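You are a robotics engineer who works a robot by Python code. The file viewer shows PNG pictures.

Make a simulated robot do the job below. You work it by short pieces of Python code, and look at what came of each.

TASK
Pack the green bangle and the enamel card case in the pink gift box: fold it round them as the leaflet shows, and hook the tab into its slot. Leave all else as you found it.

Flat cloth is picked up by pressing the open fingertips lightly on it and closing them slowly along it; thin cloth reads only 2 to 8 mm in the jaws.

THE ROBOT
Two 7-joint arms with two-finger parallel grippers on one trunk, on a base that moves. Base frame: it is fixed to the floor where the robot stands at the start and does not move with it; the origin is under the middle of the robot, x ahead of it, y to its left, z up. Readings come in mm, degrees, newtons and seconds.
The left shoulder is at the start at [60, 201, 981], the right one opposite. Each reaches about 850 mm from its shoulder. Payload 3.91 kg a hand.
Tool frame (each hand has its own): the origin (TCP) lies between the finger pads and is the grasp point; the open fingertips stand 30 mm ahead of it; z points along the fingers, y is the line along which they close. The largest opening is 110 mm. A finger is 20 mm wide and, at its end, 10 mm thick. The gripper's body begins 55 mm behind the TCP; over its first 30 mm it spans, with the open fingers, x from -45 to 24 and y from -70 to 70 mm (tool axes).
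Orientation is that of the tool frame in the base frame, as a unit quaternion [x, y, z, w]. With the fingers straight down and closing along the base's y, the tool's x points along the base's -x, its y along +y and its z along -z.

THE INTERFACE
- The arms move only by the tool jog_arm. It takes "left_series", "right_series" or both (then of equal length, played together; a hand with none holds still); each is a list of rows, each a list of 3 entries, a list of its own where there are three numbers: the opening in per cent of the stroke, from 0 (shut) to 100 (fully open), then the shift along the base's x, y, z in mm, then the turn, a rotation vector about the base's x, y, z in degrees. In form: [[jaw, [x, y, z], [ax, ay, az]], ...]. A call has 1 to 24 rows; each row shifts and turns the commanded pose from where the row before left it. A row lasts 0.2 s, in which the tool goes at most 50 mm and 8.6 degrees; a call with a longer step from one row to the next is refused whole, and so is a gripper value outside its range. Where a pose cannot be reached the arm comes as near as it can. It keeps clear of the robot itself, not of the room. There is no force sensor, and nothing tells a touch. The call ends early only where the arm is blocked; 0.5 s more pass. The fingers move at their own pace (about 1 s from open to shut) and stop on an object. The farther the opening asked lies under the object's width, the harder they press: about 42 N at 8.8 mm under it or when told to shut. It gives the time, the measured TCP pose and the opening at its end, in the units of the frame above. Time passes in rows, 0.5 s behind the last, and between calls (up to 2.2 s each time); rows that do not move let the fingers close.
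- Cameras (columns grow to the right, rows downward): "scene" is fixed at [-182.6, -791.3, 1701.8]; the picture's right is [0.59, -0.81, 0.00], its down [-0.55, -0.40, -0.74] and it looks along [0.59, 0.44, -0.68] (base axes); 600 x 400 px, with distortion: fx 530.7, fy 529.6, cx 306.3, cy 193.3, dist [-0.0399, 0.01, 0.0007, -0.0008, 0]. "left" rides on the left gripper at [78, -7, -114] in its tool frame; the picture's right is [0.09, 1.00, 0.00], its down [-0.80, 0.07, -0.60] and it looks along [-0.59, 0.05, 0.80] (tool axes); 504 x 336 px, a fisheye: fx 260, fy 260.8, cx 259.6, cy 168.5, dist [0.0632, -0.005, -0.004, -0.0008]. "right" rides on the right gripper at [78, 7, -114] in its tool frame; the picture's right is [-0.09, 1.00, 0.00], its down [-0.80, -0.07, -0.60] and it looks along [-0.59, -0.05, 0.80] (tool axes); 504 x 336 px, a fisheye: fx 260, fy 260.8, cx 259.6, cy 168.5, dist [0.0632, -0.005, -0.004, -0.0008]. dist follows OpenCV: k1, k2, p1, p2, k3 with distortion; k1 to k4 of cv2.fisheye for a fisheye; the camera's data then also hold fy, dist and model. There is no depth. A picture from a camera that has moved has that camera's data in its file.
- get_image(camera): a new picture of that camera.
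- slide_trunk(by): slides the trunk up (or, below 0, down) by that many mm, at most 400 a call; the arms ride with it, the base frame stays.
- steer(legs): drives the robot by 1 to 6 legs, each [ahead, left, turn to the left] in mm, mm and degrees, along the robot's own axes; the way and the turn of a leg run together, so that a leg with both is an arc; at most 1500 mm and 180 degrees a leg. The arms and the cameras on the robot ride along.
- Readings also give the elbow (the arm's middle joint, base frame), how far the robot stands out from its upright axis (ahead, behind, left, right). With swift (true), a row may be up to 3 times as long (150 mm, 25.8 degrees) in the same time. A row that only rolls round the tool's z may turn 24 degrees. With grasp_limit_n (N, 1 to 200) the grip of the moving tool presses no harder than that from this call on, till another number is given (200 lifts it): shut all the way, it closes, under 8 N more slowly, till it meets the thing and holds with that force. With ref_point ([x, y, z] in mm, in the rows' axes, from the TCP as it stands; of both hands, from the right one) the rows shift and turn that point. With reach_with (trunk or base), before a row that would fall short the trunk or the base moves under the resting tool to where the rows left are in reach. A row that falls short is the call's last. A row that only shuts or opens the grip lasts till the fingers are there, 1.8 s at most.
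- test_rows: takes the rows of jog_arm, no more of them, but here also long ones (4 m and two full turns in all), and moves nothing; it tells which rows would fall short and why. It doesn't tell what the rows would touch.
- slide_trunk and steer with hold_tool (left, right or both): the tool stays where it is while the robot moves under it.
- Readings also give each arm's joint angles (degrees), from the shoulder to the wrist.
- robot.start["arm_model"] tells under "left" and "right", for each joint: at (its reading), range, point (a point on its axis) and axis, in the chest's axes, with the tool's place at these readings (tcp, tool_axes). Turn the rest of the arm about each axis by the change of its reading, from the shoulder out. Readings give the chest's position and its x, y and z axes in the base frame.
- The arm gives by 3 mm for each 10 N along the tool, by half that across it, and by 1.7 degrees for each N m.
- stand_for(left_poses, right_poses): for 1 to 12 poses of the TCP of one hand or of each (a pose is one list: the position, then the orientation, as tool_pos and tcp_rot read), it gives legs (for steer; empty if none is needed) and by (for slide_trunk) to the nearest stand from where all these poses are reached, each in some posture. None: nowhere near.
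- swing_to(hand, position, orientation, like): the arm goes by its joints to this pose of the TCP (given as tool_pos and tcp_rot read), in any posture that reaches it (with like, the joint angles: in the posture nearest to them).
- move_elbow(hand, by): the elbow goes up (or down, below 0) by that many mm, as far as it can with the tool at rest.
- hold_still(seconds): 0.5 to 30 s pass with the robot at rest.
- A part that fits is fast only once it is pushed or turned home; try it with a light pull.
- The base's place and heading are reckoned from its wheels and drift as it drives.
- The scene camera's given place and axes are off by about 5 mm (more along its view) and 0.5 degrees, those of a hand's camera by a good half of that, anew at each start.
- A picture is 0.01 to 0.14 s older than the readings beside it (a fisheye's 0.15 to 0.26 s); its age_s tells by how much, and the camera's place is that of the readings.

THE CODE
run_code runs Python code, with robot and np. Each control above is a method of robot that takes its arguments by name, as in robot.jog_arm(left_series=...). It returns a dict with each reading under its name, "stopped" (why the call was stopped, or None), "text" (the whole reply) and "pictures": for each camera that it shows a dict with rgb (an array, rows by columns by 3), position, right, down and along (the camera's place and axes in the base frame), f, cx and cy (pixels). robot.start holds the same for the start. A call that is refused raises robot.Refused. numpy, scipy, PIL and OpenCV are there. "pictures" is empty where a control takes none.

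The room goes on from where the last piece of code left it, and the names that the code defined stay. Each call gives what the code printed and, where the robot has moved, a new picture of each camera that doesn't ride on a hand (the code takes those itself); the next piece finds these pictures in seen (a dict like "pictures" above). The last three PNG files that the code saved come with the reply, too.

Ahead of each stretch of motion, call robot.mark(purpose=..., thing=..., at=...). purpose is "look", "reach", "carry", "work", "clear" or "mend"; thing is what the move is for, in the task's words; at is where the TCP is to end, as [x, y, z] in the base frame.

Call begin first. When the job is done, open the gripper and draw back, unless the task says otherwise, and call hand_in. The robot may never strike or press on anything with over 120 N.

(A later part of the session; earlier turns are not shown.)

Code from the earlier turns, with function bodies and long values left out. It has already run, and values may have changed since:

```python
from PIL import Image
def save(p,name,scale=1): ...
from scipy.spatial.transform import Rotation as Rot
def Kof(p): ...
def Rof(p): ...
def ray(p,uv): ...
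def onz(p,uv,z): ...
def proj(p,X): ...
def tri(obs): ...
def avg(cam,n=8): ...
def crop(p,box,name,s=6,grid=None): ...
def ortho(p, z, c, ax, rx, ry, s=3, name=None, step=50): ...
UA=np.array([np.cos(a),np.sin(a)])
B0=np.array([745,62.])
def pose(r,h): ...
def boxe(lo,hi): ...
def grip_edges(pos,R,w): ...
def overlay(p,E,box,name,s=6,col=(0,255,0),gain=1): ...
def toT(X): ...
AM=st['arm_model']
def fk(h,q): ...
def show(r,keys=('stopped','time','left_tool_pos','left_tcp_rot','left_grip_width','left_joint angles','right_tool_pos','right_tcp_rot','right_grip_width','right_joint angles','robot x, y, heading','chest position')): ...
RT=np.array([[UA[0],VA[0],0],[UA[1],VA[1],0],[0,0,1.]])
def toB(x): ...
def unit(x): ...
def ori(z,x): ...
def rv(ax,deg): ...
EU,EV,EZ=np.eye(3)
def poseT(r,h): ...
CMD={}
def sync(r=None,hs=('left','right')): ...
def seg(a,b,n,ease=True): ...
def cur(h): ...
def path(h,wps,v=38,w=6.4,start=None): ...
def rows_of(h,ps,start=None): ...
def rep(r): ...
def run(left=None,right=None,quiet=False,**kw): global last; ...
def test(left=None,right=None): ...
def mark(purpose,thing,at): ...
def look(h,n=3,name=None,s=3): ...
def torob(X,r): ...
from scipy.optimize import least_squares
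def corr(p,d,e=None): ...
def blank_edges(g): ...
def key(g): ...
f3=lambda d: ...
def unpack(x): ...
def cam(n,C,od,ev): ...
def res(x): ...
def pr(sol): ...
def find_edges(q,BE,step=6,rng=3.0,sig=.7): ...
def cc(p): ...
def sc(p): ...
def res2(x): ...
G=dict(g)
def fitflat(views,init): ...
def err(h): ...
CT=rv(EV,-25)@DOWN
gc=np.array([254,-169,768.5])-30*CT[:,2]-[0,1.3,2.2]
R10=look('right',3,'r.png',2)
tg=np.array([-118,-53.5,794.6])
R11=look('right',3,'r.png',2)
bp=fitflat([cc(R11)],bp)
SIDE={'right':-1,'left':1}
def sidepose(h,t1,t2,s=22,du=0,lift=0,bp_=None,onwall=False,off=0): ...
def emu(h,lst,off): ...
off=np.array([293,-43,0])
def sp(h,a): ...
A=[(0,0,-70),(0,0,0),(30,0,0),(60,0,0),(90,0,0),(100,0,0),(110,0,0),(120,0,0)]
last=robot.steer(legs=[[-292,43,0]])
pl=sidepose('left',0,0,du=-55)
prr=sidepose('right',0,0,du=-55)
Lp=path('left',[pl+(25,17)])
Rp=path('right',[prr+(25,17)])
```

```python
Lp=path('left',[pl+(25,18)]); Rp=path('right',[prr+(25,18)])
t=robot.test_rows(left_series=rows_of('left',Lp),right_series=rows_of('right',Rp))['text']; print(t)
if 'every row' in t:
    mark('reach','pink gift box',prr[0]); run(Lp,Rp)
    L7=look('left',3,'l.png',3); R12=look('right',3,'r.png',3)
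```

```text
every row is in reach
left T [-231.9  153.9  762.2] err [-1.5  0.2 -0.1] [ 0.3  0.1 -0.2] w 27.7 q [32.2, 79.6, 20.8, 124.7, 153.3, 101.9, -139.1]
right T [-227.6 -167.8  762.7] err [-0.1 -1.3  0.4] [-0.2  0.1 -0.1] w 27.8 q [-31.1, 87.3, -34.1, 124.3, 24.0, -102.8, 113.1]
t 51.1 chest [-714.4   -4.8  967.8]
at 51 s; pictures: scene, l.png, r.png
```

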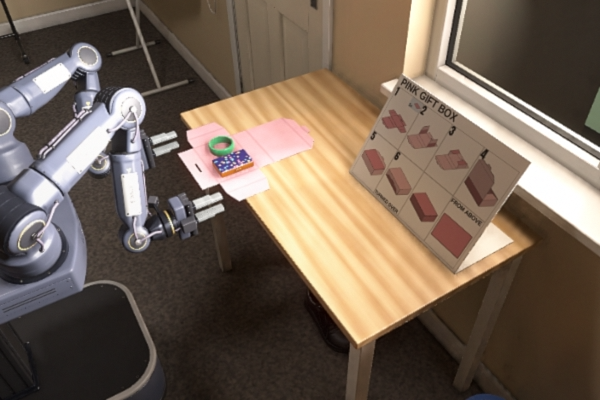

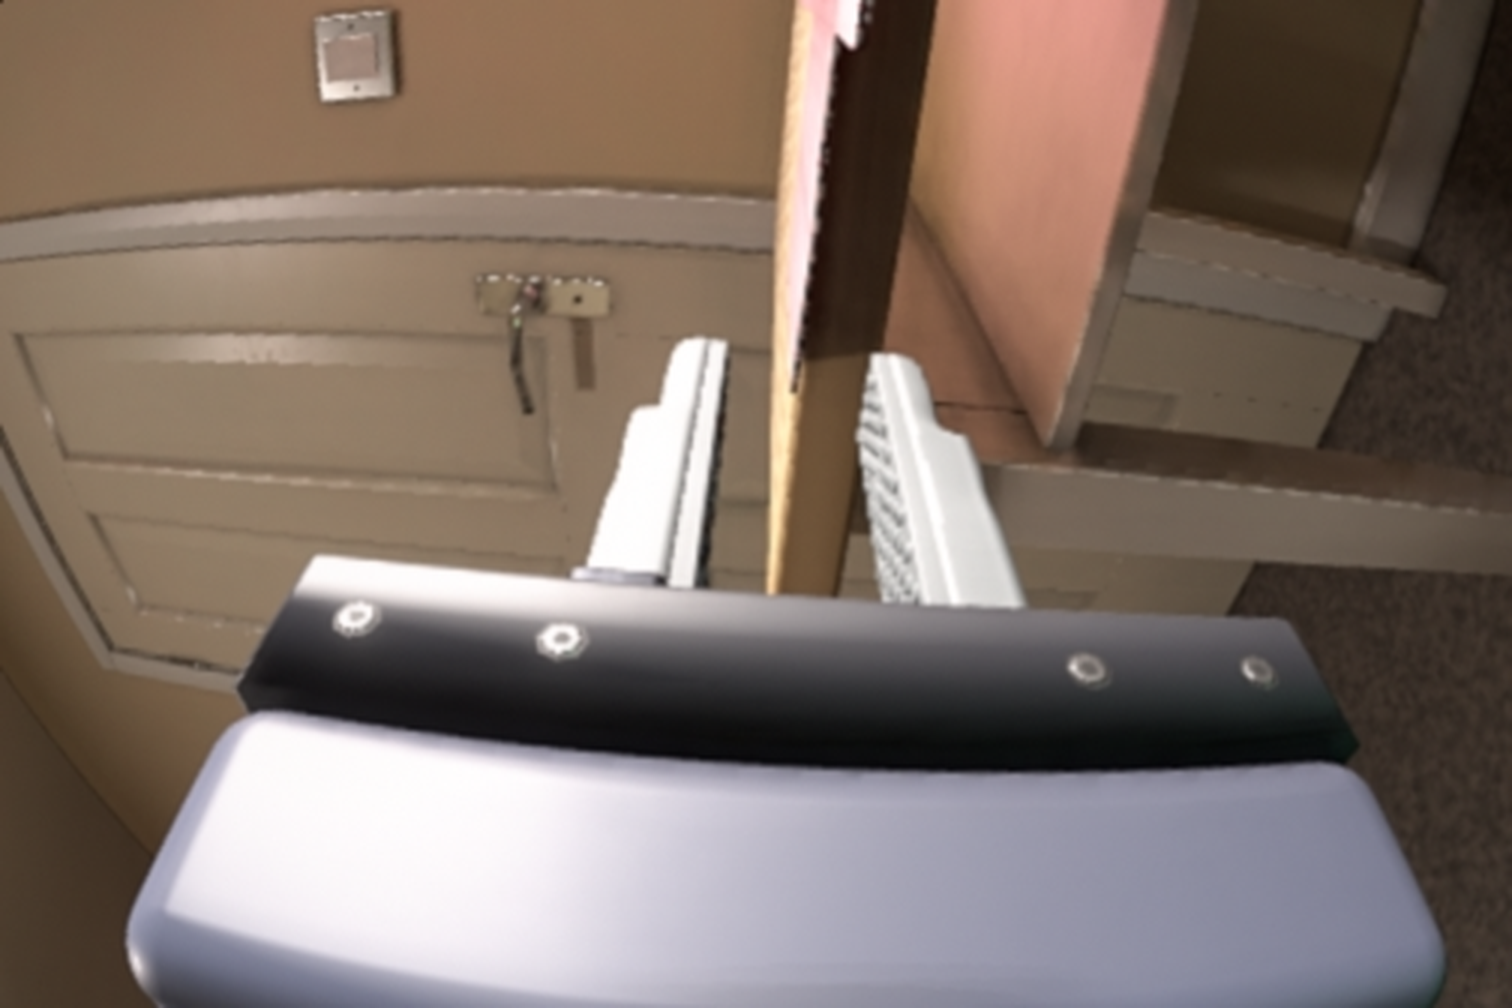

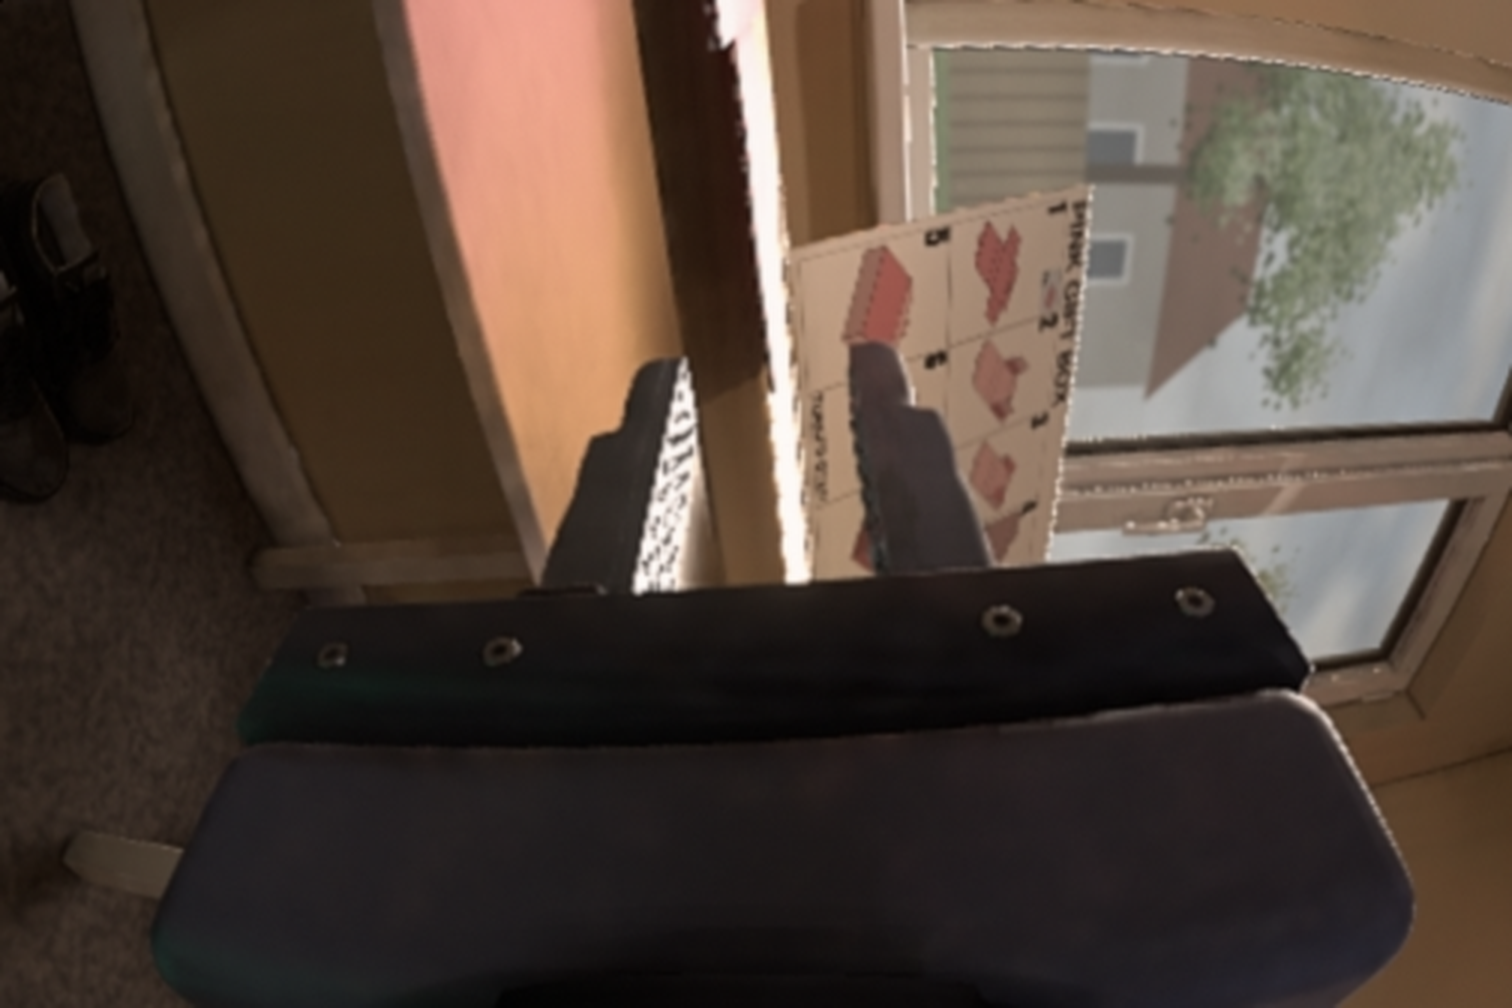

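```python
print(toT(last['left_elbow']),toT(last['right_elbow']))
BE=[e[1:] for e in blank_edges(dict(G,u0=bp[0],v0=bp[1],yaw=bp[2]))]
TE=[(toB((-138.5,v,z)),toB((-138.5,v+100,z))) for v in range(-700,200,100) for z in (761.5,)]+[(toB((-138.5,279,761.5)),toB((360,279,761.5)))]
im=Image.new('RGB',(1500,1260))
im.paste(overlay(cc(L7),BE+TE,(240,0,320,140),None,9,gain=1.2),(0,0)); im.paste(overlay(cc(R12),BE+TE,(210,0,290,140),None,9,gain=1.2),(750,0)); im.save('a.png')
im=Image.new('RGB',(1500,1260))
im.paste(overlay(cc(L7),[],(240,0,320,140),None,9,gain=1.2),(0,0)); im.paste(overlay(cc(R12),[],(210,0,290,140),None,9,gain=.7),(750,0)); im.save('b.png')
S4=avg('scene',6)
def fing(r,h):
    pos,R=pose(r,h); return grip_edges(pos,R,r[h+'_grip_width'])[:24]
overlay(sc(S4),BE+fing(last,'left')+fing(last,'right'),(130,105,320,240),'c.png',8)
```

```text
[[-376.05802731  384.31347894  968.1       ]] [[-366.65562134  -47.32594785 1043.        ]]
at 51 s; pictures: a.png, b.png, c.png
```

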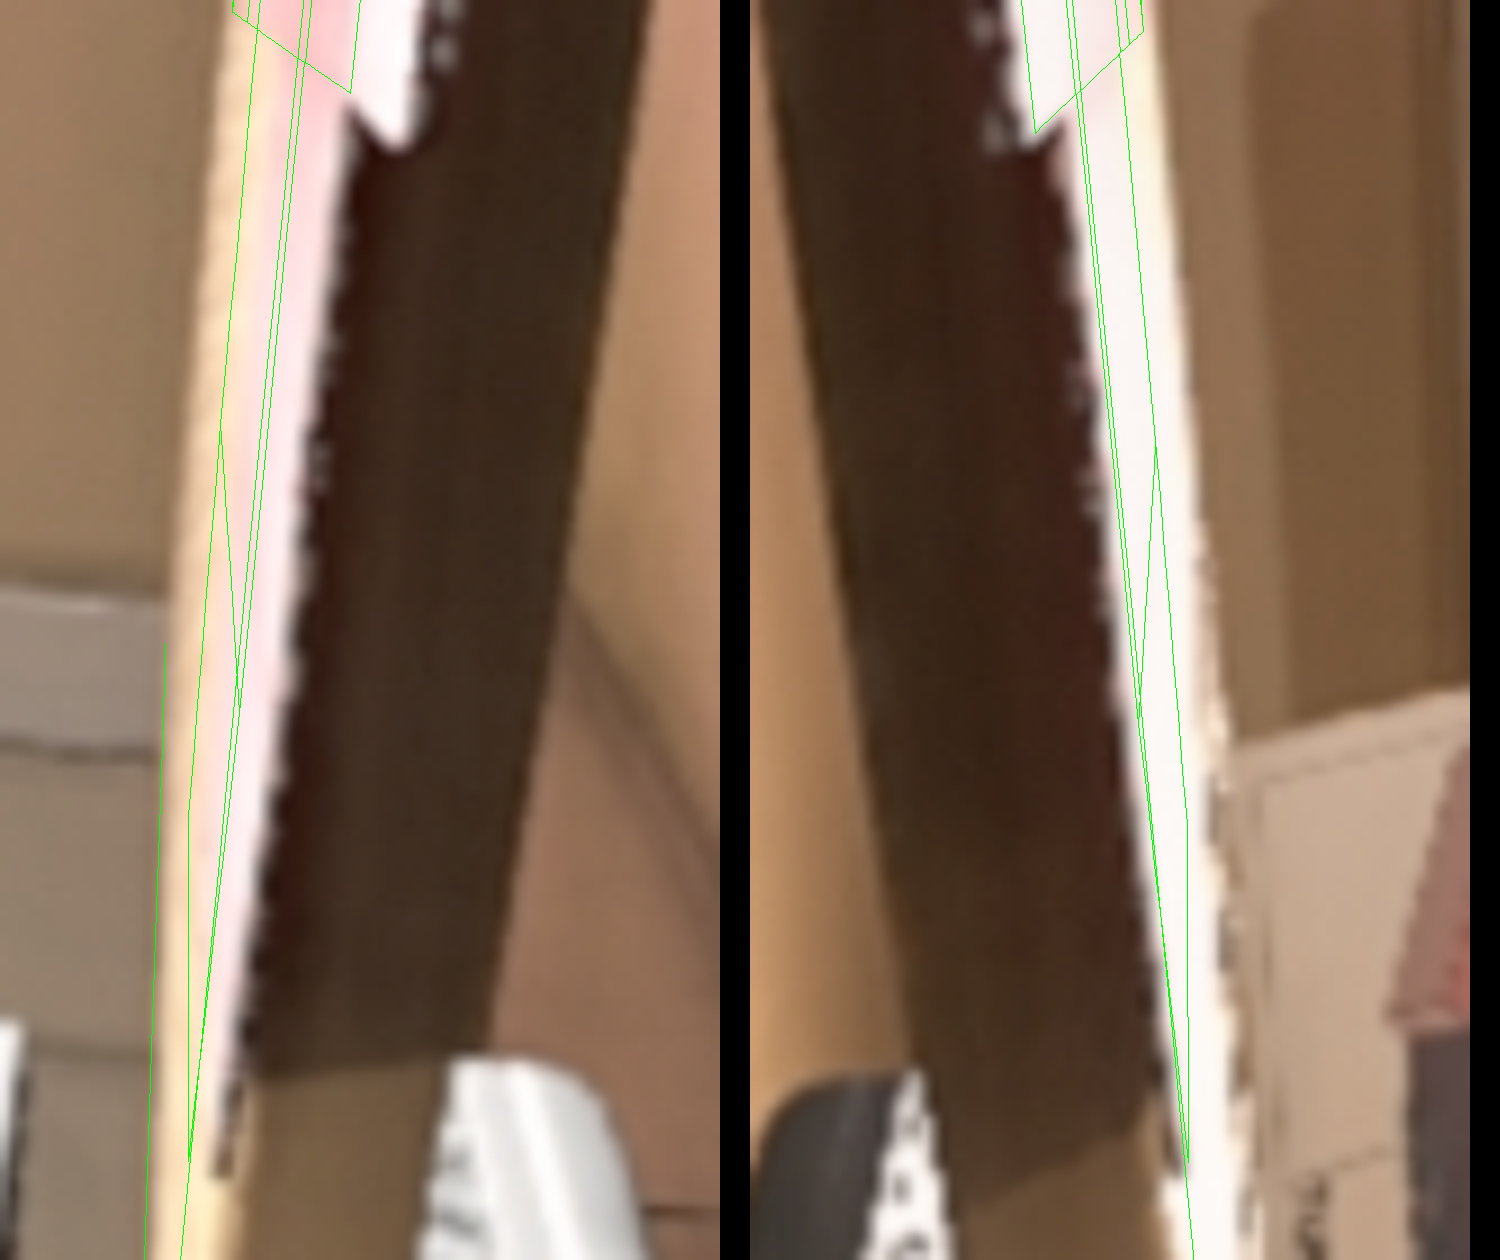

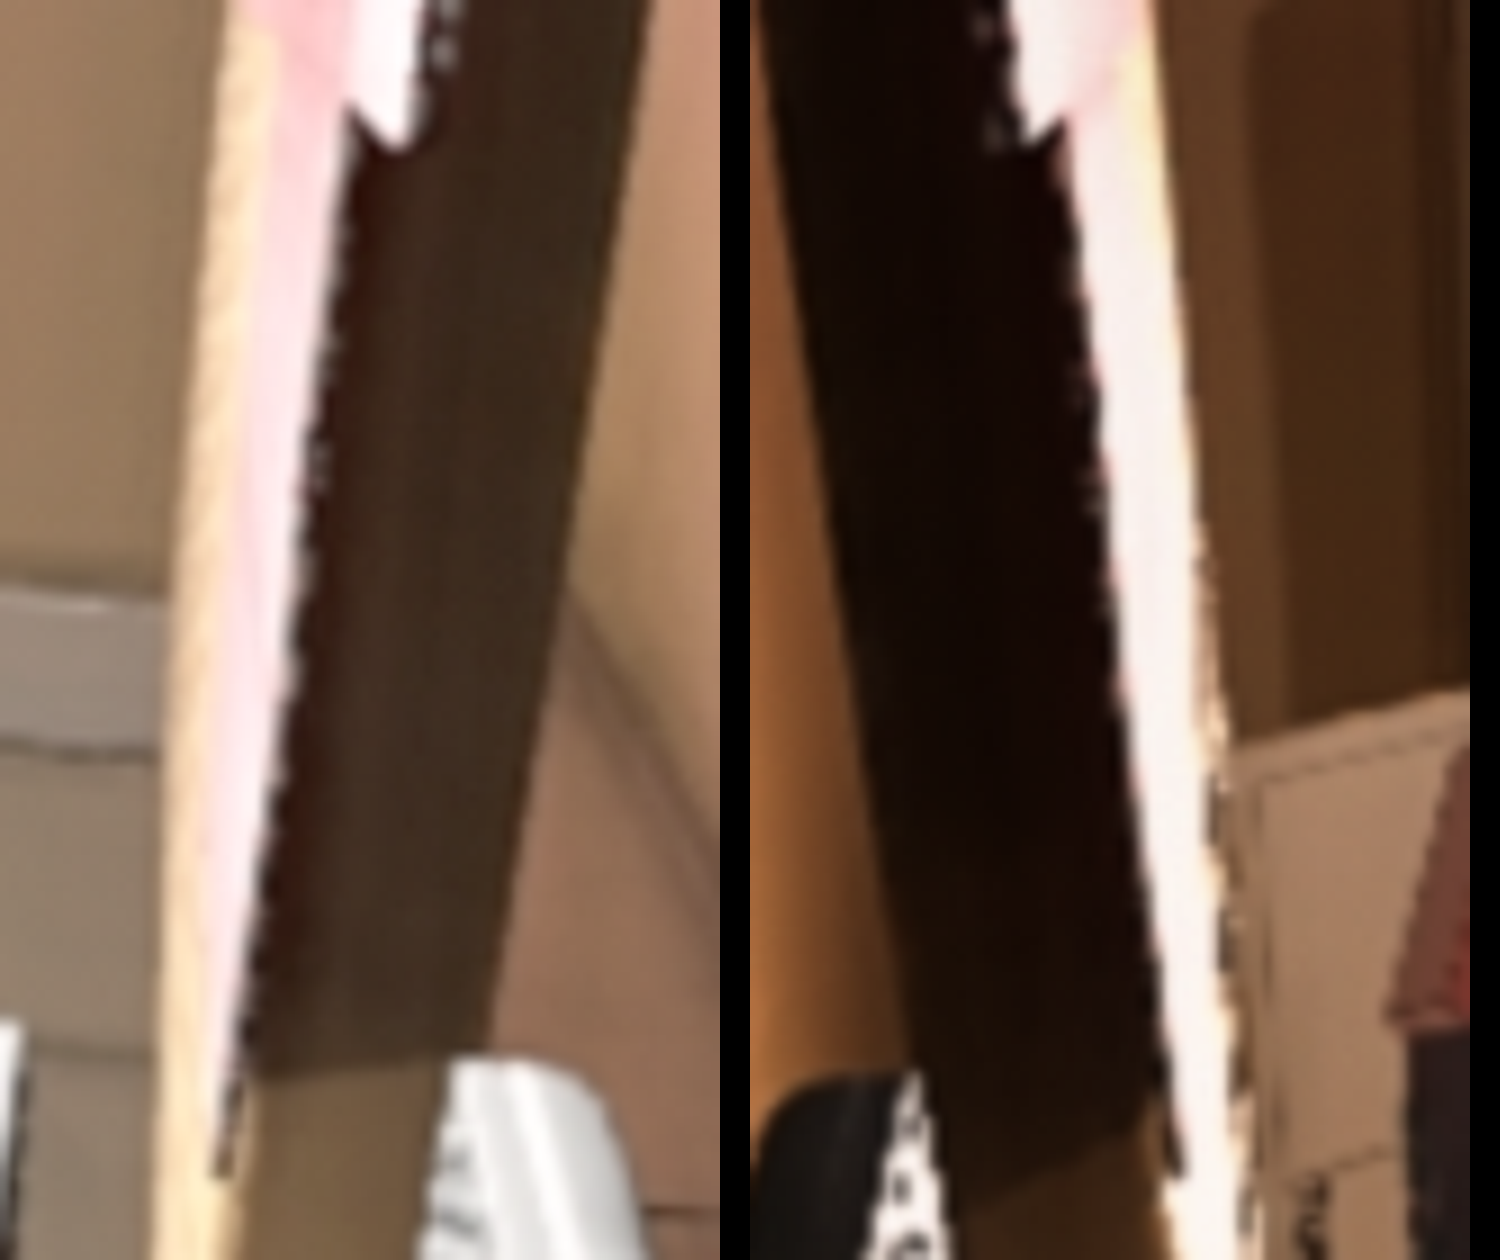

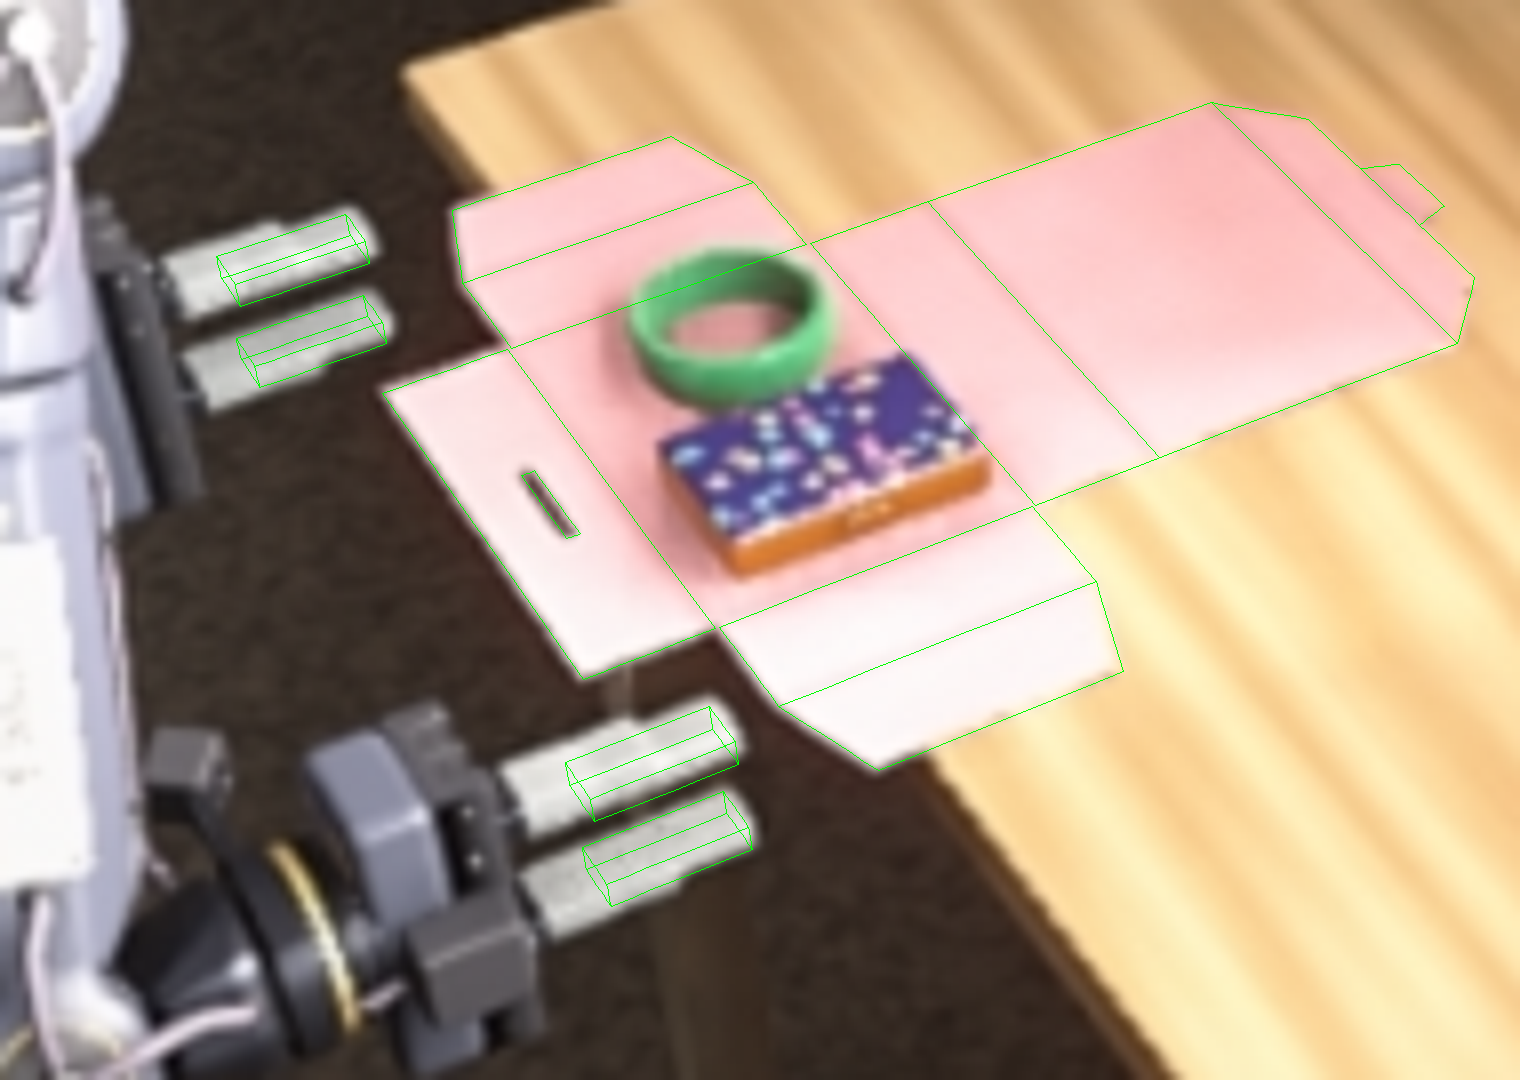

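```python
bp=np.array([-112.5,-5.0,0.45])
EO={h:err(h).copy() for h in SIDE}
def sw(h,t1,t2,j=0,du=-.5,lift=None,off=0):
    if lift is None: lift=-.5+2.0*min(1,t1/60)
    p,R=sidepose(h,t1,t2,du=du,lift=lift,off=off); return (p-EO[h]*.7,R,j)
Lp=path('left',[sw('left',0,0,14)+(4,)]); Rp=path('right',[sw('right',0,0,14)+(4,)])
ang=[(t,0) for t in (0,15,30,45,60,75,90,100)]+[(100-8*min(1,t/40),t) for t in (20,40,60,80,100,118)]
test([sw('left',*a) for a in ang],[sw('right',*a) for a in ang])
mark('reach','pink gift box',Rp[-1][0])
run(Lp+[sw('left',0,0,0)],Rp+[sw('right',0,0,0)],grasp_limit_n=15)
L8=look('left',3,'l.png',2); R13=look('right',3,'r.png',2)
```

```text
left hand would fall short: row 4, 5, 6, 7, 8, 9, 10, 11, 12, 13, 14 (row 4: joint 5, 7 at its end (1 is at the shoulder); short by 11.0 mm and 8.0 degrees; another posture of the arm reaches the last pose; with reach_with the robot looks for a place from which the rows are in reach)
left T [-177.7  157.   764.1] err [-1.9  2.5  2.2] [0.2 0.  0.3] w 0.5 q [34.4, 79.4, 27.2, 116.3, 154.7, 91.0, -140.4]
right T [-174.7 -165.2  763.3] err [-0.6 -0.5  1.8] [0.1 0.2 0.1] w 0.8 q [-30.0, 84.9, -36.5, 115.9, 20.3, -93.2, 110.5]
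t 54.0 chest [-715.2   -4.6  969.6]
at 54 s; pictures: scene, l.png, r.png
```

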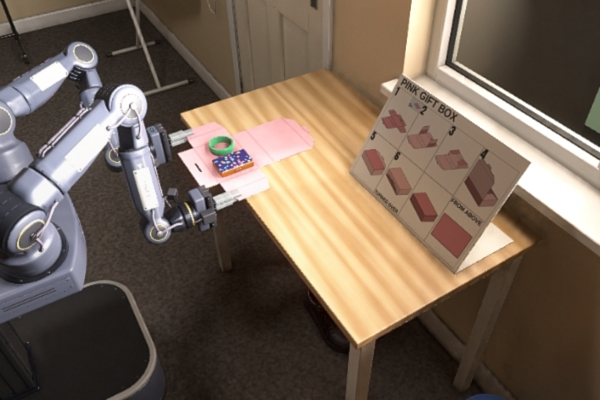

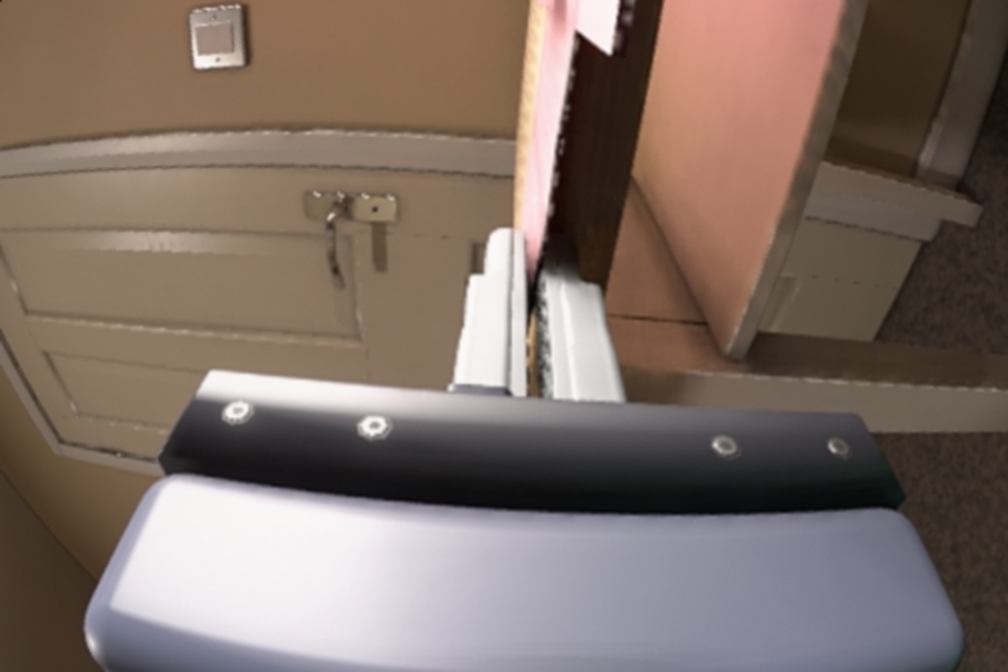

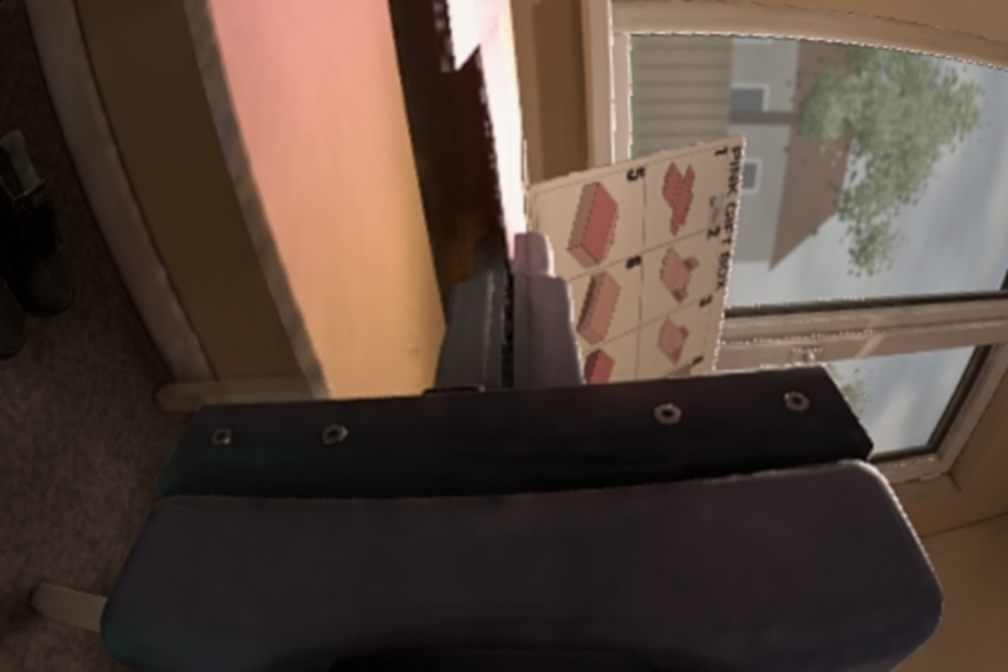

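```python
def chest(r=None):
    r=r or last; return np.array(r['chest position'],float),np.array(r['chest axes'],float).T
def fkT(h,q,r=None,dz=0):
    c,A=chest(r); p,R,pts,axs=fk(h,q); c=c+[0,0,dz]
    return toT(c+A@p)[0],RT.T@A@R,toT(c+pts@A.T)
def ik(h,p,R,q0,wq=1e-3,fix=None,dz=0,lim=True):
    q0=np.array(q0,float); rg=np.array(AM[h]['range'])
    def f(q):
        a,b,_=fkT(h,q,dz=dz); o=[a-p,np.degrees(Rot.from_matrix(b@R.T).as_rotvec())*3,(q-q0)*wq]
        if fix: o.append([(q[fix[0]]-fix[1])*1.])
        return np.concatenate(o)
    s=least_squares(f,np.clip(q0,rg[:,0]+.1,rg[:,1]-.1),bounds=(rg[:,0],rg[:,1])) if lim else least_squares(f,q0)
    return s.x,np.abs(s.fun[:6]).max()
for h in SIDE:
    q=last[h+'_joint angles']; a,b,pts=fkT(h,q); print(h,a.round(1),b.round(2).tolist())
    for a in [(0,0),(30,0),(60,0),(90,0),(92,40),(92,80),(92,118)]:
        p,R,_=sw(h,*a); q,e=ik(h,p,R,q,lim=False); print(a,q.round(),round(e,1))
for q1 in (-45,-30,-15,0,15,35):
    q=[q1,85,30,116,-20,-90,40]; o=[]
    for a in [(0,0),(45,0),(90,0),(92,60),(92,118)]:
        p,R,_=sw('left',*a); q,e=ik('left',p,R,q,fix=(0,q1),lim=False); o.append(q.round().tolist())
    print(o[0],o[2],o[-1])
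```

```text
right [-177.1 -164.4  763.4] [[-0.01, 0.0, 1.0], [1.0, 0.0, 0.01], [-0.0, 1.0, -0.0]]
(0, 0) [-30.  85. -36. 115.  20. -93. 110.] 0.0
(30, 0) [-41.  86. -45. 119.  25. -86.  90.] 0.0
(60, 0) [-54.  90. -52. 121.  30. -76.  67.] 0.0
(90, 0) [-65.  97. -57. 120.  36. -65.  43.] 0.0
(92, 40) [-75. 111. -65. 118.  39. -52.  15.] 0.0
(92, 80) [-83. 128. -72. 116.  38. -39.  -7.] 0.0
(92, 118) [-88. 143. -77. 115.  31. -30. -24.] 0.0
left [-180.   158.   763.7] [[0.01, 0.0, 1.0], [-1.0, 0.0, 0.01], [-0.0, -1.0, 0.0]]
(0, 0) [  34.   80.   27.  115.  155.   90. -140.] 0.0
(30, 0) [  24.   72.   23.  119.  165.   93. -163.] 0.0
(60, 0) [  12.   67.   18.  121.  176.   95. -187.] 0.0
(90, 0) [  -0.   66.   13.  119.  186.   96. -211.] 0.0
(92, 40) [ -13.   67.    1.  118.  194.   95. -242.] 0.0
(92, 80) [ -25.   70.  -10.  116.  202.   92. -272.] 0.0
(92, 118) [ -34.   75.  -20.  115.  207.   89. -299.] 0.0
[-45.0, 99.0, -50.0, 115.0, 33.0, -82.0, 129.0] [-45.0, 75.0, -34.0, 119.0, 29.0, -81.0, 13.0] [-45.0, 81.0, -31.0, 115.0, 34.0, -82.0, -107.0]
[-30.0, 85.0, -35.0, 115.0, 202.0, -267.0, 289.0] [-30.0, 67.0, -19.0, 119.0, 202.0, -271.0, 178.0] [-30.0, 74.0, -16.0, 115.0, 205.0, -269.0, 58.0]
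[-15.0, 77.0, -21.0, 115.0, 10.0, -98.0, 92.0] [-15.0, 65.0, -3.0, 119.0, 14.0, -94.0, -17.0] [-15.0, 72.0, -1.0, 115.0, 15.0, -96.0, -137.0]
[0.0, 73.0, -6.0, 115.0, -1.0, -99.0, 75.0] [-0.0, 66.0, 13.0, 119.0, 6.0, -96.0, -31.0] [-0.0, 74.0, 14.0, 115.0, 4.0, -99.0, -153.0]
[15.0, 74.0, 9.0, 115.0, -12.0, -97.0, 60.0] [15.0, 71.0, 28.0, 119.0, -4.0, -96.0, -48.0] [15.0, 79.0, 29.0, 115.0, -8.0, -99.0, -170.0]
[35.0, 80.0, 28.0, 115.0, -26.0, -90.0, 39.0] [35.0, 88.0, 50.0, 119.0, -20.0, -90.0, -74.0] [35.0, 96.0, 49.0, 115.0, -26.0, -90.0, -197.0]
at 54 s; pictures: none, as the robot has not moved
```

```python
HL=sw('left',0,0)[1]
def jpath(qa,qb):
    for s in np.linspace(0,1,9):
        p,R,pts=fkT('left',qa+(qb-qa)*s); print(round(s,2),p.round(),R[:,2].round(2),'wrist',pts[5].round(),'elb',pts[3].round())
for A_,pitch in (((-290,230,830),0),((-300,240,780),40),((-280,240,830),20)):
    RA=rv(EV,pitch)@HL; qa,e=ik('left',np.array(A_),RA,last['left_joint angles']); 
    qb,e2=ik('left',np.array([-270,200,790.]),HL,[5,60,0,125,-5,-95,70],fix=(0,8))
    print(qa.round(),e,qb.round(),e2); jpath(qa,qb)
```

```text
[  48.   63.   21.  141.  144.   98. -138.] 6.8873146688019915e-06 [   8.   70.   -9.  134.  -12. -115.   73.] 0.7166142245652254
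0.0 [-290.  230.  830.] [1.   0.01 0.  ] wrist [-495.  228.  830.] elb [-454.  460. 1035.]
0.12 [-327.  103.  805.] [ 0.81 -0.58 -0.09] wrist [-493.  223.  823.] elb [-434.  443. 1036.]
0.25 [-424.   32.  761.] [ 0.33 -0.9  -0.27] wrist [-491.  217.  817.] elb [-415.  424. 1038.]
0.38 [-520.   44.  699.] [-0.15 -0.82 -0.55] wrist [-489.  213.  811.] elb [-398.  403. 1041.]
0.5 [-557.  122.  634.] [-0.34 -0.42 -0.84] wrist [-487.  209.  806.] elb [-383.  381. 1044.]
0.62 [-511.  211.  598.] [-0.13  0.03 -0.99] wrist [-485.  205.  801.] elb [-369.  358. 1048.]
0.75 [-409.  259.  614.] [ 0.36  0.27 -0.89] wrist [-482.  203.  797.] elb [-358.  333. 1052.]
0.88 [-311.  247.  685.] [ 0.82  0.23 -0.53] wrist [-479.  200.  794.] elb [-349.  307. 1057.]
1.0 [-270.  200.  790.] [ 1.    0.01 -0.  ] wrist [-475.  199.  791.] elb [-342.  281. 1061.]
[-24.  48. -45. 142. 164.  56. -77.] 0.00022571307053980213 [   8.   70.   -9.  134.  -12. -115.   73.] 0.7166142245652254
0.0 [-300.  240.  780.] [ 0.77  0.01 -0.64] wrist [-457.  238.  912.] elb [-427.  179. 1216.]
0.12 [-381.  206.  707.] [ 0.36 -0.15 -0.92] wrist [-456.  236.  896.] elb [-410.  187. 1200.]
0.25 [-467.  219.  675.] [-0.05 -0.07 -1.  ] wrist [-456.  233.  880.] elb [-395.  196. 1183.]
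0.38 [-514.  271.  671.] [-0.27  0.2  -0.94] wrist [-457.  230.  863.] elb [-381.  207. 1165.]
0.5 [-499.  328.  674.] [-0.19  0.5  -0.84] wrist [-460.  225.  847.] elb [-369.  220. 1146.]
0.62 [-433.  352.  678.] [ 0.14  0.64 -0.75] wrist [-463.  220.  832.] elb [-359.  234. 1126.]
0.75 [-351.  326.  689.] [ 0.56  0.55 -0.62] wrist [-466.  214.  817.] elb [-351.  249. 1105.]
0.88 [-289.  263.  725.] [ 0.88  0.27 -0.38] wrist [-470.  207.  803.] elb [-346.  264. 1083.]
1.0 [-270.  200.  790.] [ 1.    0.01 -0.  ] wrist [-475.  199.  791.] elb [-342.  281. 1061.]
[ -4.  43. -27. 144. 164.  79. -93.] 5.339423384899585 [   8.   70.   -9.  134.  -12. -115.   73.] 0.7166142245652254
0.0 [-281.  242.  830.] [ 0.94 -0.03 -0.34] wrist [-473.  248.  900.] elb [-427.  266. 1208.]
0.12 [-342.  166.  747.] [ 0.63 -0.38 -0.68] wrist [-470.  243.  887.] elb [-412.  267. 1193.]
0.25 [-438.  146.  693.] [ 0.15 -0.45 -0.88] wrist [-468.  239.  873.] elb [-399.  268. 1176.]
0.38 [-512.  190.  665.] [-0.22 -0.21 -0.95] wrist [-467.  234.  860.] elb [-386.  269. 1159.]
0.5 [-522.  264.  652.] [-0.27  0.18 -0.95] wrist [-466.  228.  846.] elb [-375.  271. 1141.]
0.62 [-464.  317.  651.] [ 0.02  0.47 -0.88] wrist [-467.  221.  832.] elb [-365.  273. 1122.]
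0.75 [-372.  316.  668.] [ 0.47  0.49 -0.73] wrist [-469.  214.  818.] elb [-356.  276. 1102.]
0.88 [-295.  263.  715.] [ 0.86  0.28 -0.43] wrist [-471.  207.  804.] elb [-348.  278. 1082.]
1.0 [-270.  200.  790.] [ 1.    0.01 -0.  ] wrist [-475.  199.  791.] elb [-342.  281. 1061.]
at 54 s; pictures: none, as the robot has not moved
```

```python
best=[]
for A_,pa in (((-260,230,810),0),((-270,250,850),0)):
    qa,e=ik('left',np.array(A_),rv(EV,pa+1e-9)@HL,last['left_joint angles'],wq=1e-3)
    for M_ in [(u,v,z) for u in (-330,-280) for v in (220,280) for z in (820,860,900)]:
        for pitch in (20,35,50):
            RM=rv(EV,pitch)@rv(EU,45)@HL
            qb,e2=ik('left',np.array(M_),RM,[5,45,0,135,-5,-50,30],fix=(0,8))
            if e2>.1 or qb[5]>-15: continue
            Pp=np.array([fkT('left',qa+(qb-qa)*s)[0] for s in np.linspace(0,1,13)])
            a_,b_=Pp[0],Pp[-1]; t=np.clip((Pp-a_)@(b_-a_)/((b_-a_)@(b_-a_)),0,1); dev=np.linalg.norm(Pp-a_-t[:,None]*(b_-a_),axis=1).max()
            best.append((round(min(a_[2],b_[2])-Pp[:,2].min()),round(dev),A_,M_,pitch,qa.round().tolist(),qb.round().tolist(),Pp[:,1].min().round()))
best.sort(key=lambda x:max(x[0]/50,x[1]/200))
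for b in best[:12]: print(b)
```

```text
(5, 135, (-270, 250, 850), (-330, 220, 900), 50, [50.0, 55.0, 24.0, 140.0, 147.0, 90.0, -134.0], [8.0, 1.0, 11.0, 142.0, 76.0, -18.0, -42.0], 92.0)
(13, 137, (-270, 250, 850), (-280, 220, 900), 50, [50.0, 55.0, 24.0, 140.0, 147.0, 90.0, -134.0], [8.0, 9.0, 11.0, 133.0, 79.0, -19.0, -46.0], 97.0)
(0, 146, (-260, 230, 810), (-330, 220, 900), 50, [46.0, 66.0, 21.0, 135.0, 146.0, 94.0, -137.0], [8.0, 1.0, 11.0, 142.0, 76.0, -18.0, -42.0], 80.0)
(0, 146, (-260, 230, 810), (-280, 220, 900), 50, [46.0, 66.0, 21.0, 135.0, 146.0, 94.0, -137.0], [8.0, 9.0, 11.0, 133.0, 79.0, -19.0, -46.0], 84.0)
(18, 173, (-260, 230, 810), (-330, 220, 860), 50, [46.0, 66.0, 21.0, 135.0, 146.0, 94.0, -137.0], [8.0, 10.0, 7.0, 144.0, 44.0, -23.0, -12.0], 58.0)
(22, 176, (-260, 230, 810), (-280, 220, 860), 50, [46.0, 66.0, 21.0, 135.0, 146.0, 94.0, -137.0], [8.0, 16.0, 8.0, 135.0, 52.0, -22.0, -20.0], 65.0)
(47, 203, (-260, 230, 810), (-280, 280, 900), 35, [46.0, 66.0, 21.0, 135.0, 146.0, 94.0, -137.0], [8.0, 8.0, -9.0, 139.0, -7.0, -25.0, 27.0], 74.0)
(27, 205, (-260, 230, 810), (-330, 220, 900), 35, [46.0, 66.0, 21.0, 135.0, 146.0, 94.0, -137.0], [8.0, 5.0, 7.0, 151.0, 20.0, -35.0, 11.0], 51.0)
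(53, 161, (-270, 250, 850), (-330, 220, 860), 50, [50.0, 55.0, 24.0, 140.0, 147.0, 90.0, -134.0], [8.0, 10.0, 7.0, 144.0, 44.0, -23.0, -12.0], 72.0)
(33, 213, (-260, 230, 810), (-280, 220, 900), 35, [46.0, 66.0, 21.0, 135.0, 146.0, 94.0, -137.0], [8.0, 12.0, 8.0, 142.0, 22.0, -33.0, 7.0], 52.0)
(54, 164, (-270, 250, 850), (-280, 220, 860), 50, [50.0, 55.0, 24.0, 140.0, 147.0, 90.0, -134.0], [8.0, 16.0, 8.0, 135.0, 52.0, -22.0, -20.0], 78.0)
(41, 218, (-260, 230, 810), (-330, 280, 900), 35, [46.0, 66.0, 21.0, 135.0, 146.0, 94.0, -137.0], [8.0, 1.0, -13.0, 147.0, -14.0, -27.0, 29.0], 75.0)
at 54 s; pictures: none, as the robot has not moved
```

```python
A_=np.array([-260,230,810.]); M_=np.array([-285,225,875.]); RM=rv(EV,44)@rv(EU,45)@HL
mark('mend','pink gift box',M_)
p0=CMD['left'][0]
Lp=[(p0,HL,14)]+path('left',[(p0+[-40,5,1],HL,14,2),(A_,HL,20,3)],start=(p0,HL,14))
hold=lambda h:[cur(h)]
run(Lp,hold('right'))
qa=np.array(last['left_joint angles']); qb,e2=ik('left',M_,RM,[5,25,0,135,25,-30,0],fix=(0,5)); print(qb.round(),e2); jpath(qa,qb)
```

```text
left T [-262.1  232.9  809.3] err [-2.1  2.9 -0.7] [-0.2  0.3  0.1] w 24.7 q [46.1, 64.7, 20.3, 135.4, 145.4, 94.5, -135.5]
right T [-174.7 -165.2  763.3] err [-0.6 -0.5  1.8] [0.  0.1 0.1] w 0.8 q [-30.1, 84.8, -36.5, 115.9, 20.3, -93.1, 110.5]
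t 56.5 chest [-715.4   -4.7  969.2]
[  5.  13.   3. 139.  34. -24.  -3.] 1.5456454454966052e-05
0.0 [-264.  233.  810.] [ 1.    0.01 -0.  ] wrist [-469.  232.  811.] elb [-445.  454. 1029.]
0.12 [-268.  157.  836.] [ 0.92 -0.39  0.02] wrist [-457.  237.  831.] elb [-440.  436. 1071.]
0.25 [-301.   96.  844.] [ 0.71 -0.7  -0.05] wrist [-446.  239.  854.] elb [-441.  416. 1111.]
0.38 [-344.   63.  832.] [ 0.45 -0.86 -0.23] wrist [-437.  240.  879.] elb [-450.  395. 1149.]
0.5 [-380.   65.  808.] [ 0.25 -0.85 -0.47] wrist [-430.  239.  905.] elb [-465.  374. 1184.]
0.62 [-391.   97.  786.] [ 0.17 -0.68 -0.71] wrist [-426.  236.  933.] elb [-487.  355. 1215.]
0.75 [-373.  145.  783.] [ 0.25 -0.43 -0.87] wrist [-425.  232.  961.] elb [-513.  339. 1240.]
0.88 [-333.  192.  811.] [ 0.46 -0.17 -0.87] wrist [-427.  228.  989.] elb [-545.  326. 1261.]
1.0 [-285.  225.  875.] [ 0.72  0.01 -0.69] wrist [-433.  224. 1017.] elb [-580.  317. 1276.]
at 57 s; pictures: scene
```

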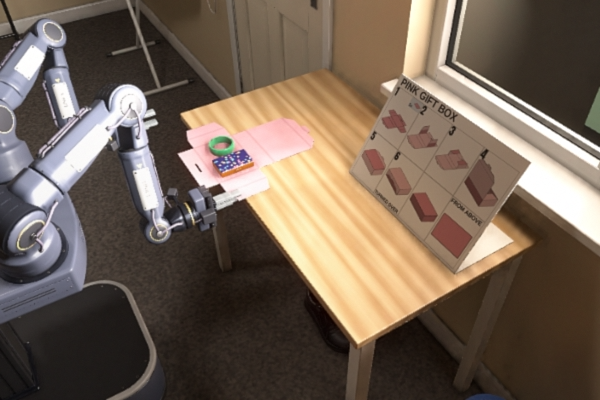

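```python
M_=np.array([-280,225,885.]); RM=rv(EV,45)@rv(EU,45)@HL
qb,e2=ik('left',M_,RM,[5,25,0,135,25,-30,0],fix=(0,5)); print(qb.round(),e2)
def swing(h,p,R,like):
    global last
    last=robot.swing_to(hand=h,position=toB(p).round(2).tolist(),orientation=Rot.from_matrix(RT@R).as_quat().round(5).tolist(),like=[float(x) for x in like])
    CMD[h]=(np.array(p,float),R); rep(last)
swing('left',M_,RM,qb.round(1))
EO['left']=np.zeros(3)
pre=sw('left',0,0,20,du=-45)
test([pre]+[sw('left',*a) for a in ang],[cur('right')]+[sw('right',*a) for a in ang])
```

```text
[  5.  12.   4. 137.  43. -21. -12.] 4.4367784088386724e-05
left T [-279.   224.7  884.9] err [ 1.  -0.3 -0.1] [-0.1 -0.1  0.1] w 21.7 q [6.5, 11.3, 5.6, 137.2, 42.4, -21.4, -11.3]
right T [-174.6 -165.8  762.2] err [-0.4 -1.1  0.7] [0.  0.1 0.1] w 0.8 q [-30.0, 85.0, -36.4, 115.8, 20.5, -93.2, 110.5]
t 60.5 chest [-715.    -5.5  969.7]
every row is in reach
at 60 s; pictures: scene
```

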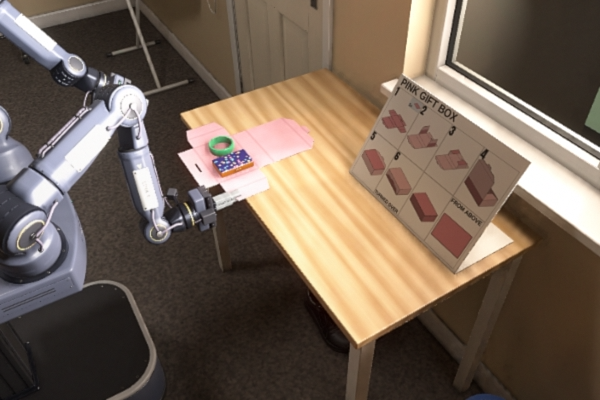

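```python
mark('reach','pink gift box',sw('left',0,0)[0])
run(path('left',[pre+(11,)]),hold('right'))
print(toT(last['left_elbow']),toT(last['right_elbow']))
test([sw('left',*a) for a in ang],[sw('right',*a) for a in ang])
L9=look('left',3,'l.png',2)
BE=[e[1:] for e in blank_edges(dict(G,u0=bp[0],v0=bp[1],yaw=bp[2]))]
overlay(cc(L9),BE+TE+fing(last,'left'),(200,0,340,160),'a.png',7,gain=1.1)
```

```text
left T [-222.2  154.4  762.1] err [-0.9  0.1  0.3] [0.2 0.2 0.2] w 21.7 q [29.8, 80.0, 18.8, 121.9, -25.1, -101.7, 44.1]
right T [-174.6 -165.7  762.3] err [-0.4 -1.   0.8] [-0.   0.1  0.2] w 0.8 q [-29.4, 86.3, -36.0, 114.9, 20.8, -93.8, 110.5]
t 63.2 chest [-714.2   -4.5  977.2]
[[-368.66863558  372.02377228  974.2       ]] [[-362.65889924  -57.25349601 1055.6       ]]
every row is in reach
at 63 s; pictures: scene, l.png, a.png
```

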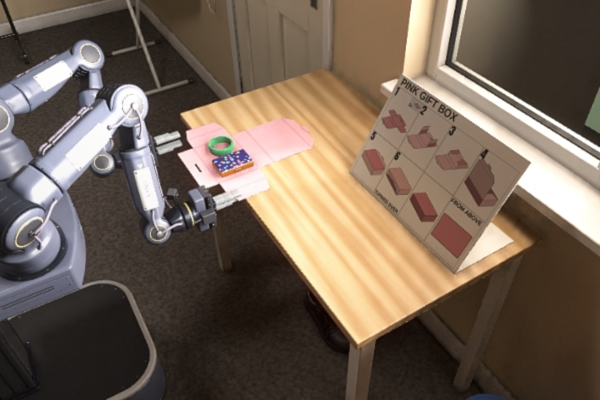

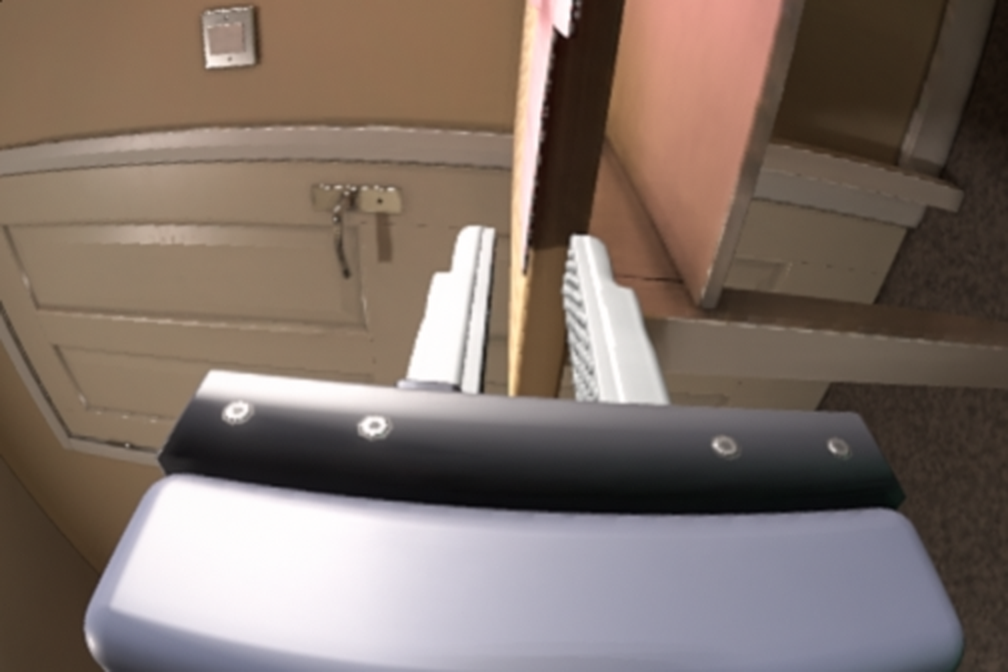

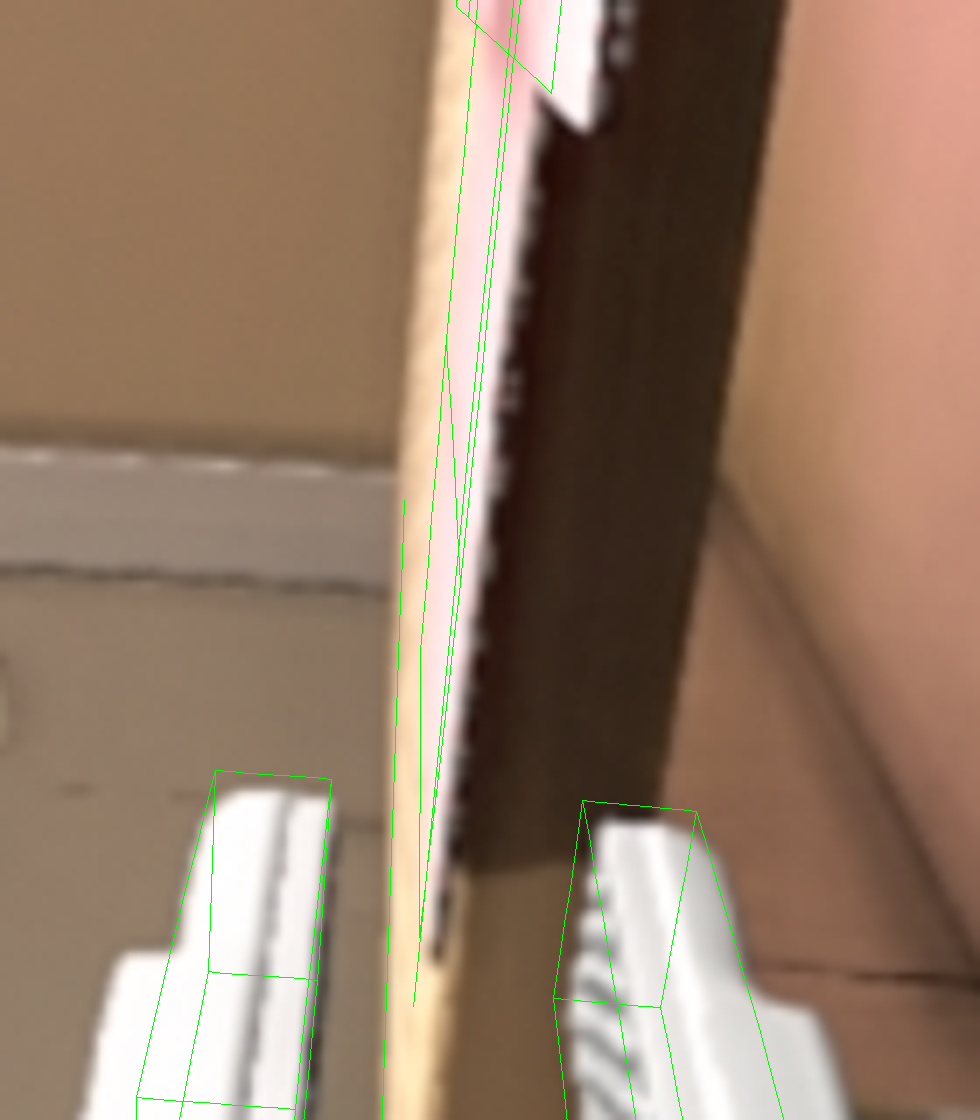

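```python
EO['left']=np.array([-1,0.5,0.8])
mark('reach','pink gift box',sw('left',0,0)[0])
run(path('left',[sw('left',0,0,12)+(3,)])+[sw('left',0,0,0)],hold('right'))
ts=[3,9]+list(np.linspace(17,92,11))+[97,100]
t=robot.test_rows(left_series=rows_of('left',[sw('left',t,0) for t in ts]),right_series=rows_of('right',[sw('right',t,0) for t in ts]))['text']; print(t)
if 'every row' in t and last['left_grip_width']<3:
    mark('work','pink gift box',sw('right',100,0)[0])
    run([sw('left',t,0) for t in ts],[sw('right',t,0) for t in ts])
    print(toT(last['left_elbow']),toT(last['right_elbow']))
    L10=look('left',3,'l.png',2); R14=look('right',3,'r.png',2); crop(avg('scene',4),(100,80,330,250),'a.png',5)
```

```text
left T [-177.6  154.6  760.5] err [-1.6  0.3 -0.7] [ 0.   0.  -0.2] w 1.2 q [28.8, 78.4, 21.0, 114.9, -22.7, -93.5, 46.1]
right T [-174.7 -165.7  762.3] err [-0.5 -1.   0.8] [-0.   0.1  0.2] w 0.8 q [-29.4, 86.3, -36.1, 114.9, 20.7, -93.8, 110.5]
t 65.6 chest [-714.2   -4.5  977.2]
every row is in reach
left T [-176.2   73.4  829.6] err [-0.8  0.  -1.5] [ 0.2 -0.  -0.1] w 1.0 q [5.9, 71.1, 19.8, 117.9, 0.9, -98.5, -48.7]
right T [-176.6  -82.9  832.1] err [-1.7  0.9  0.7] [-0.1  0.  -0.2] w 0.8 q [-68.0, 100.0, -56.7, 118.1, 39.8, -61.7, 33.2]
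t 69.8 chest [-715.1   -4.2  982. ]
[[-334.50851411  268.00196638 1071.        ]] [[-534.21736802  104.03491581 1035.5       ]]
at 70 s; pictures: scene, l.png, r.png, a.png
```

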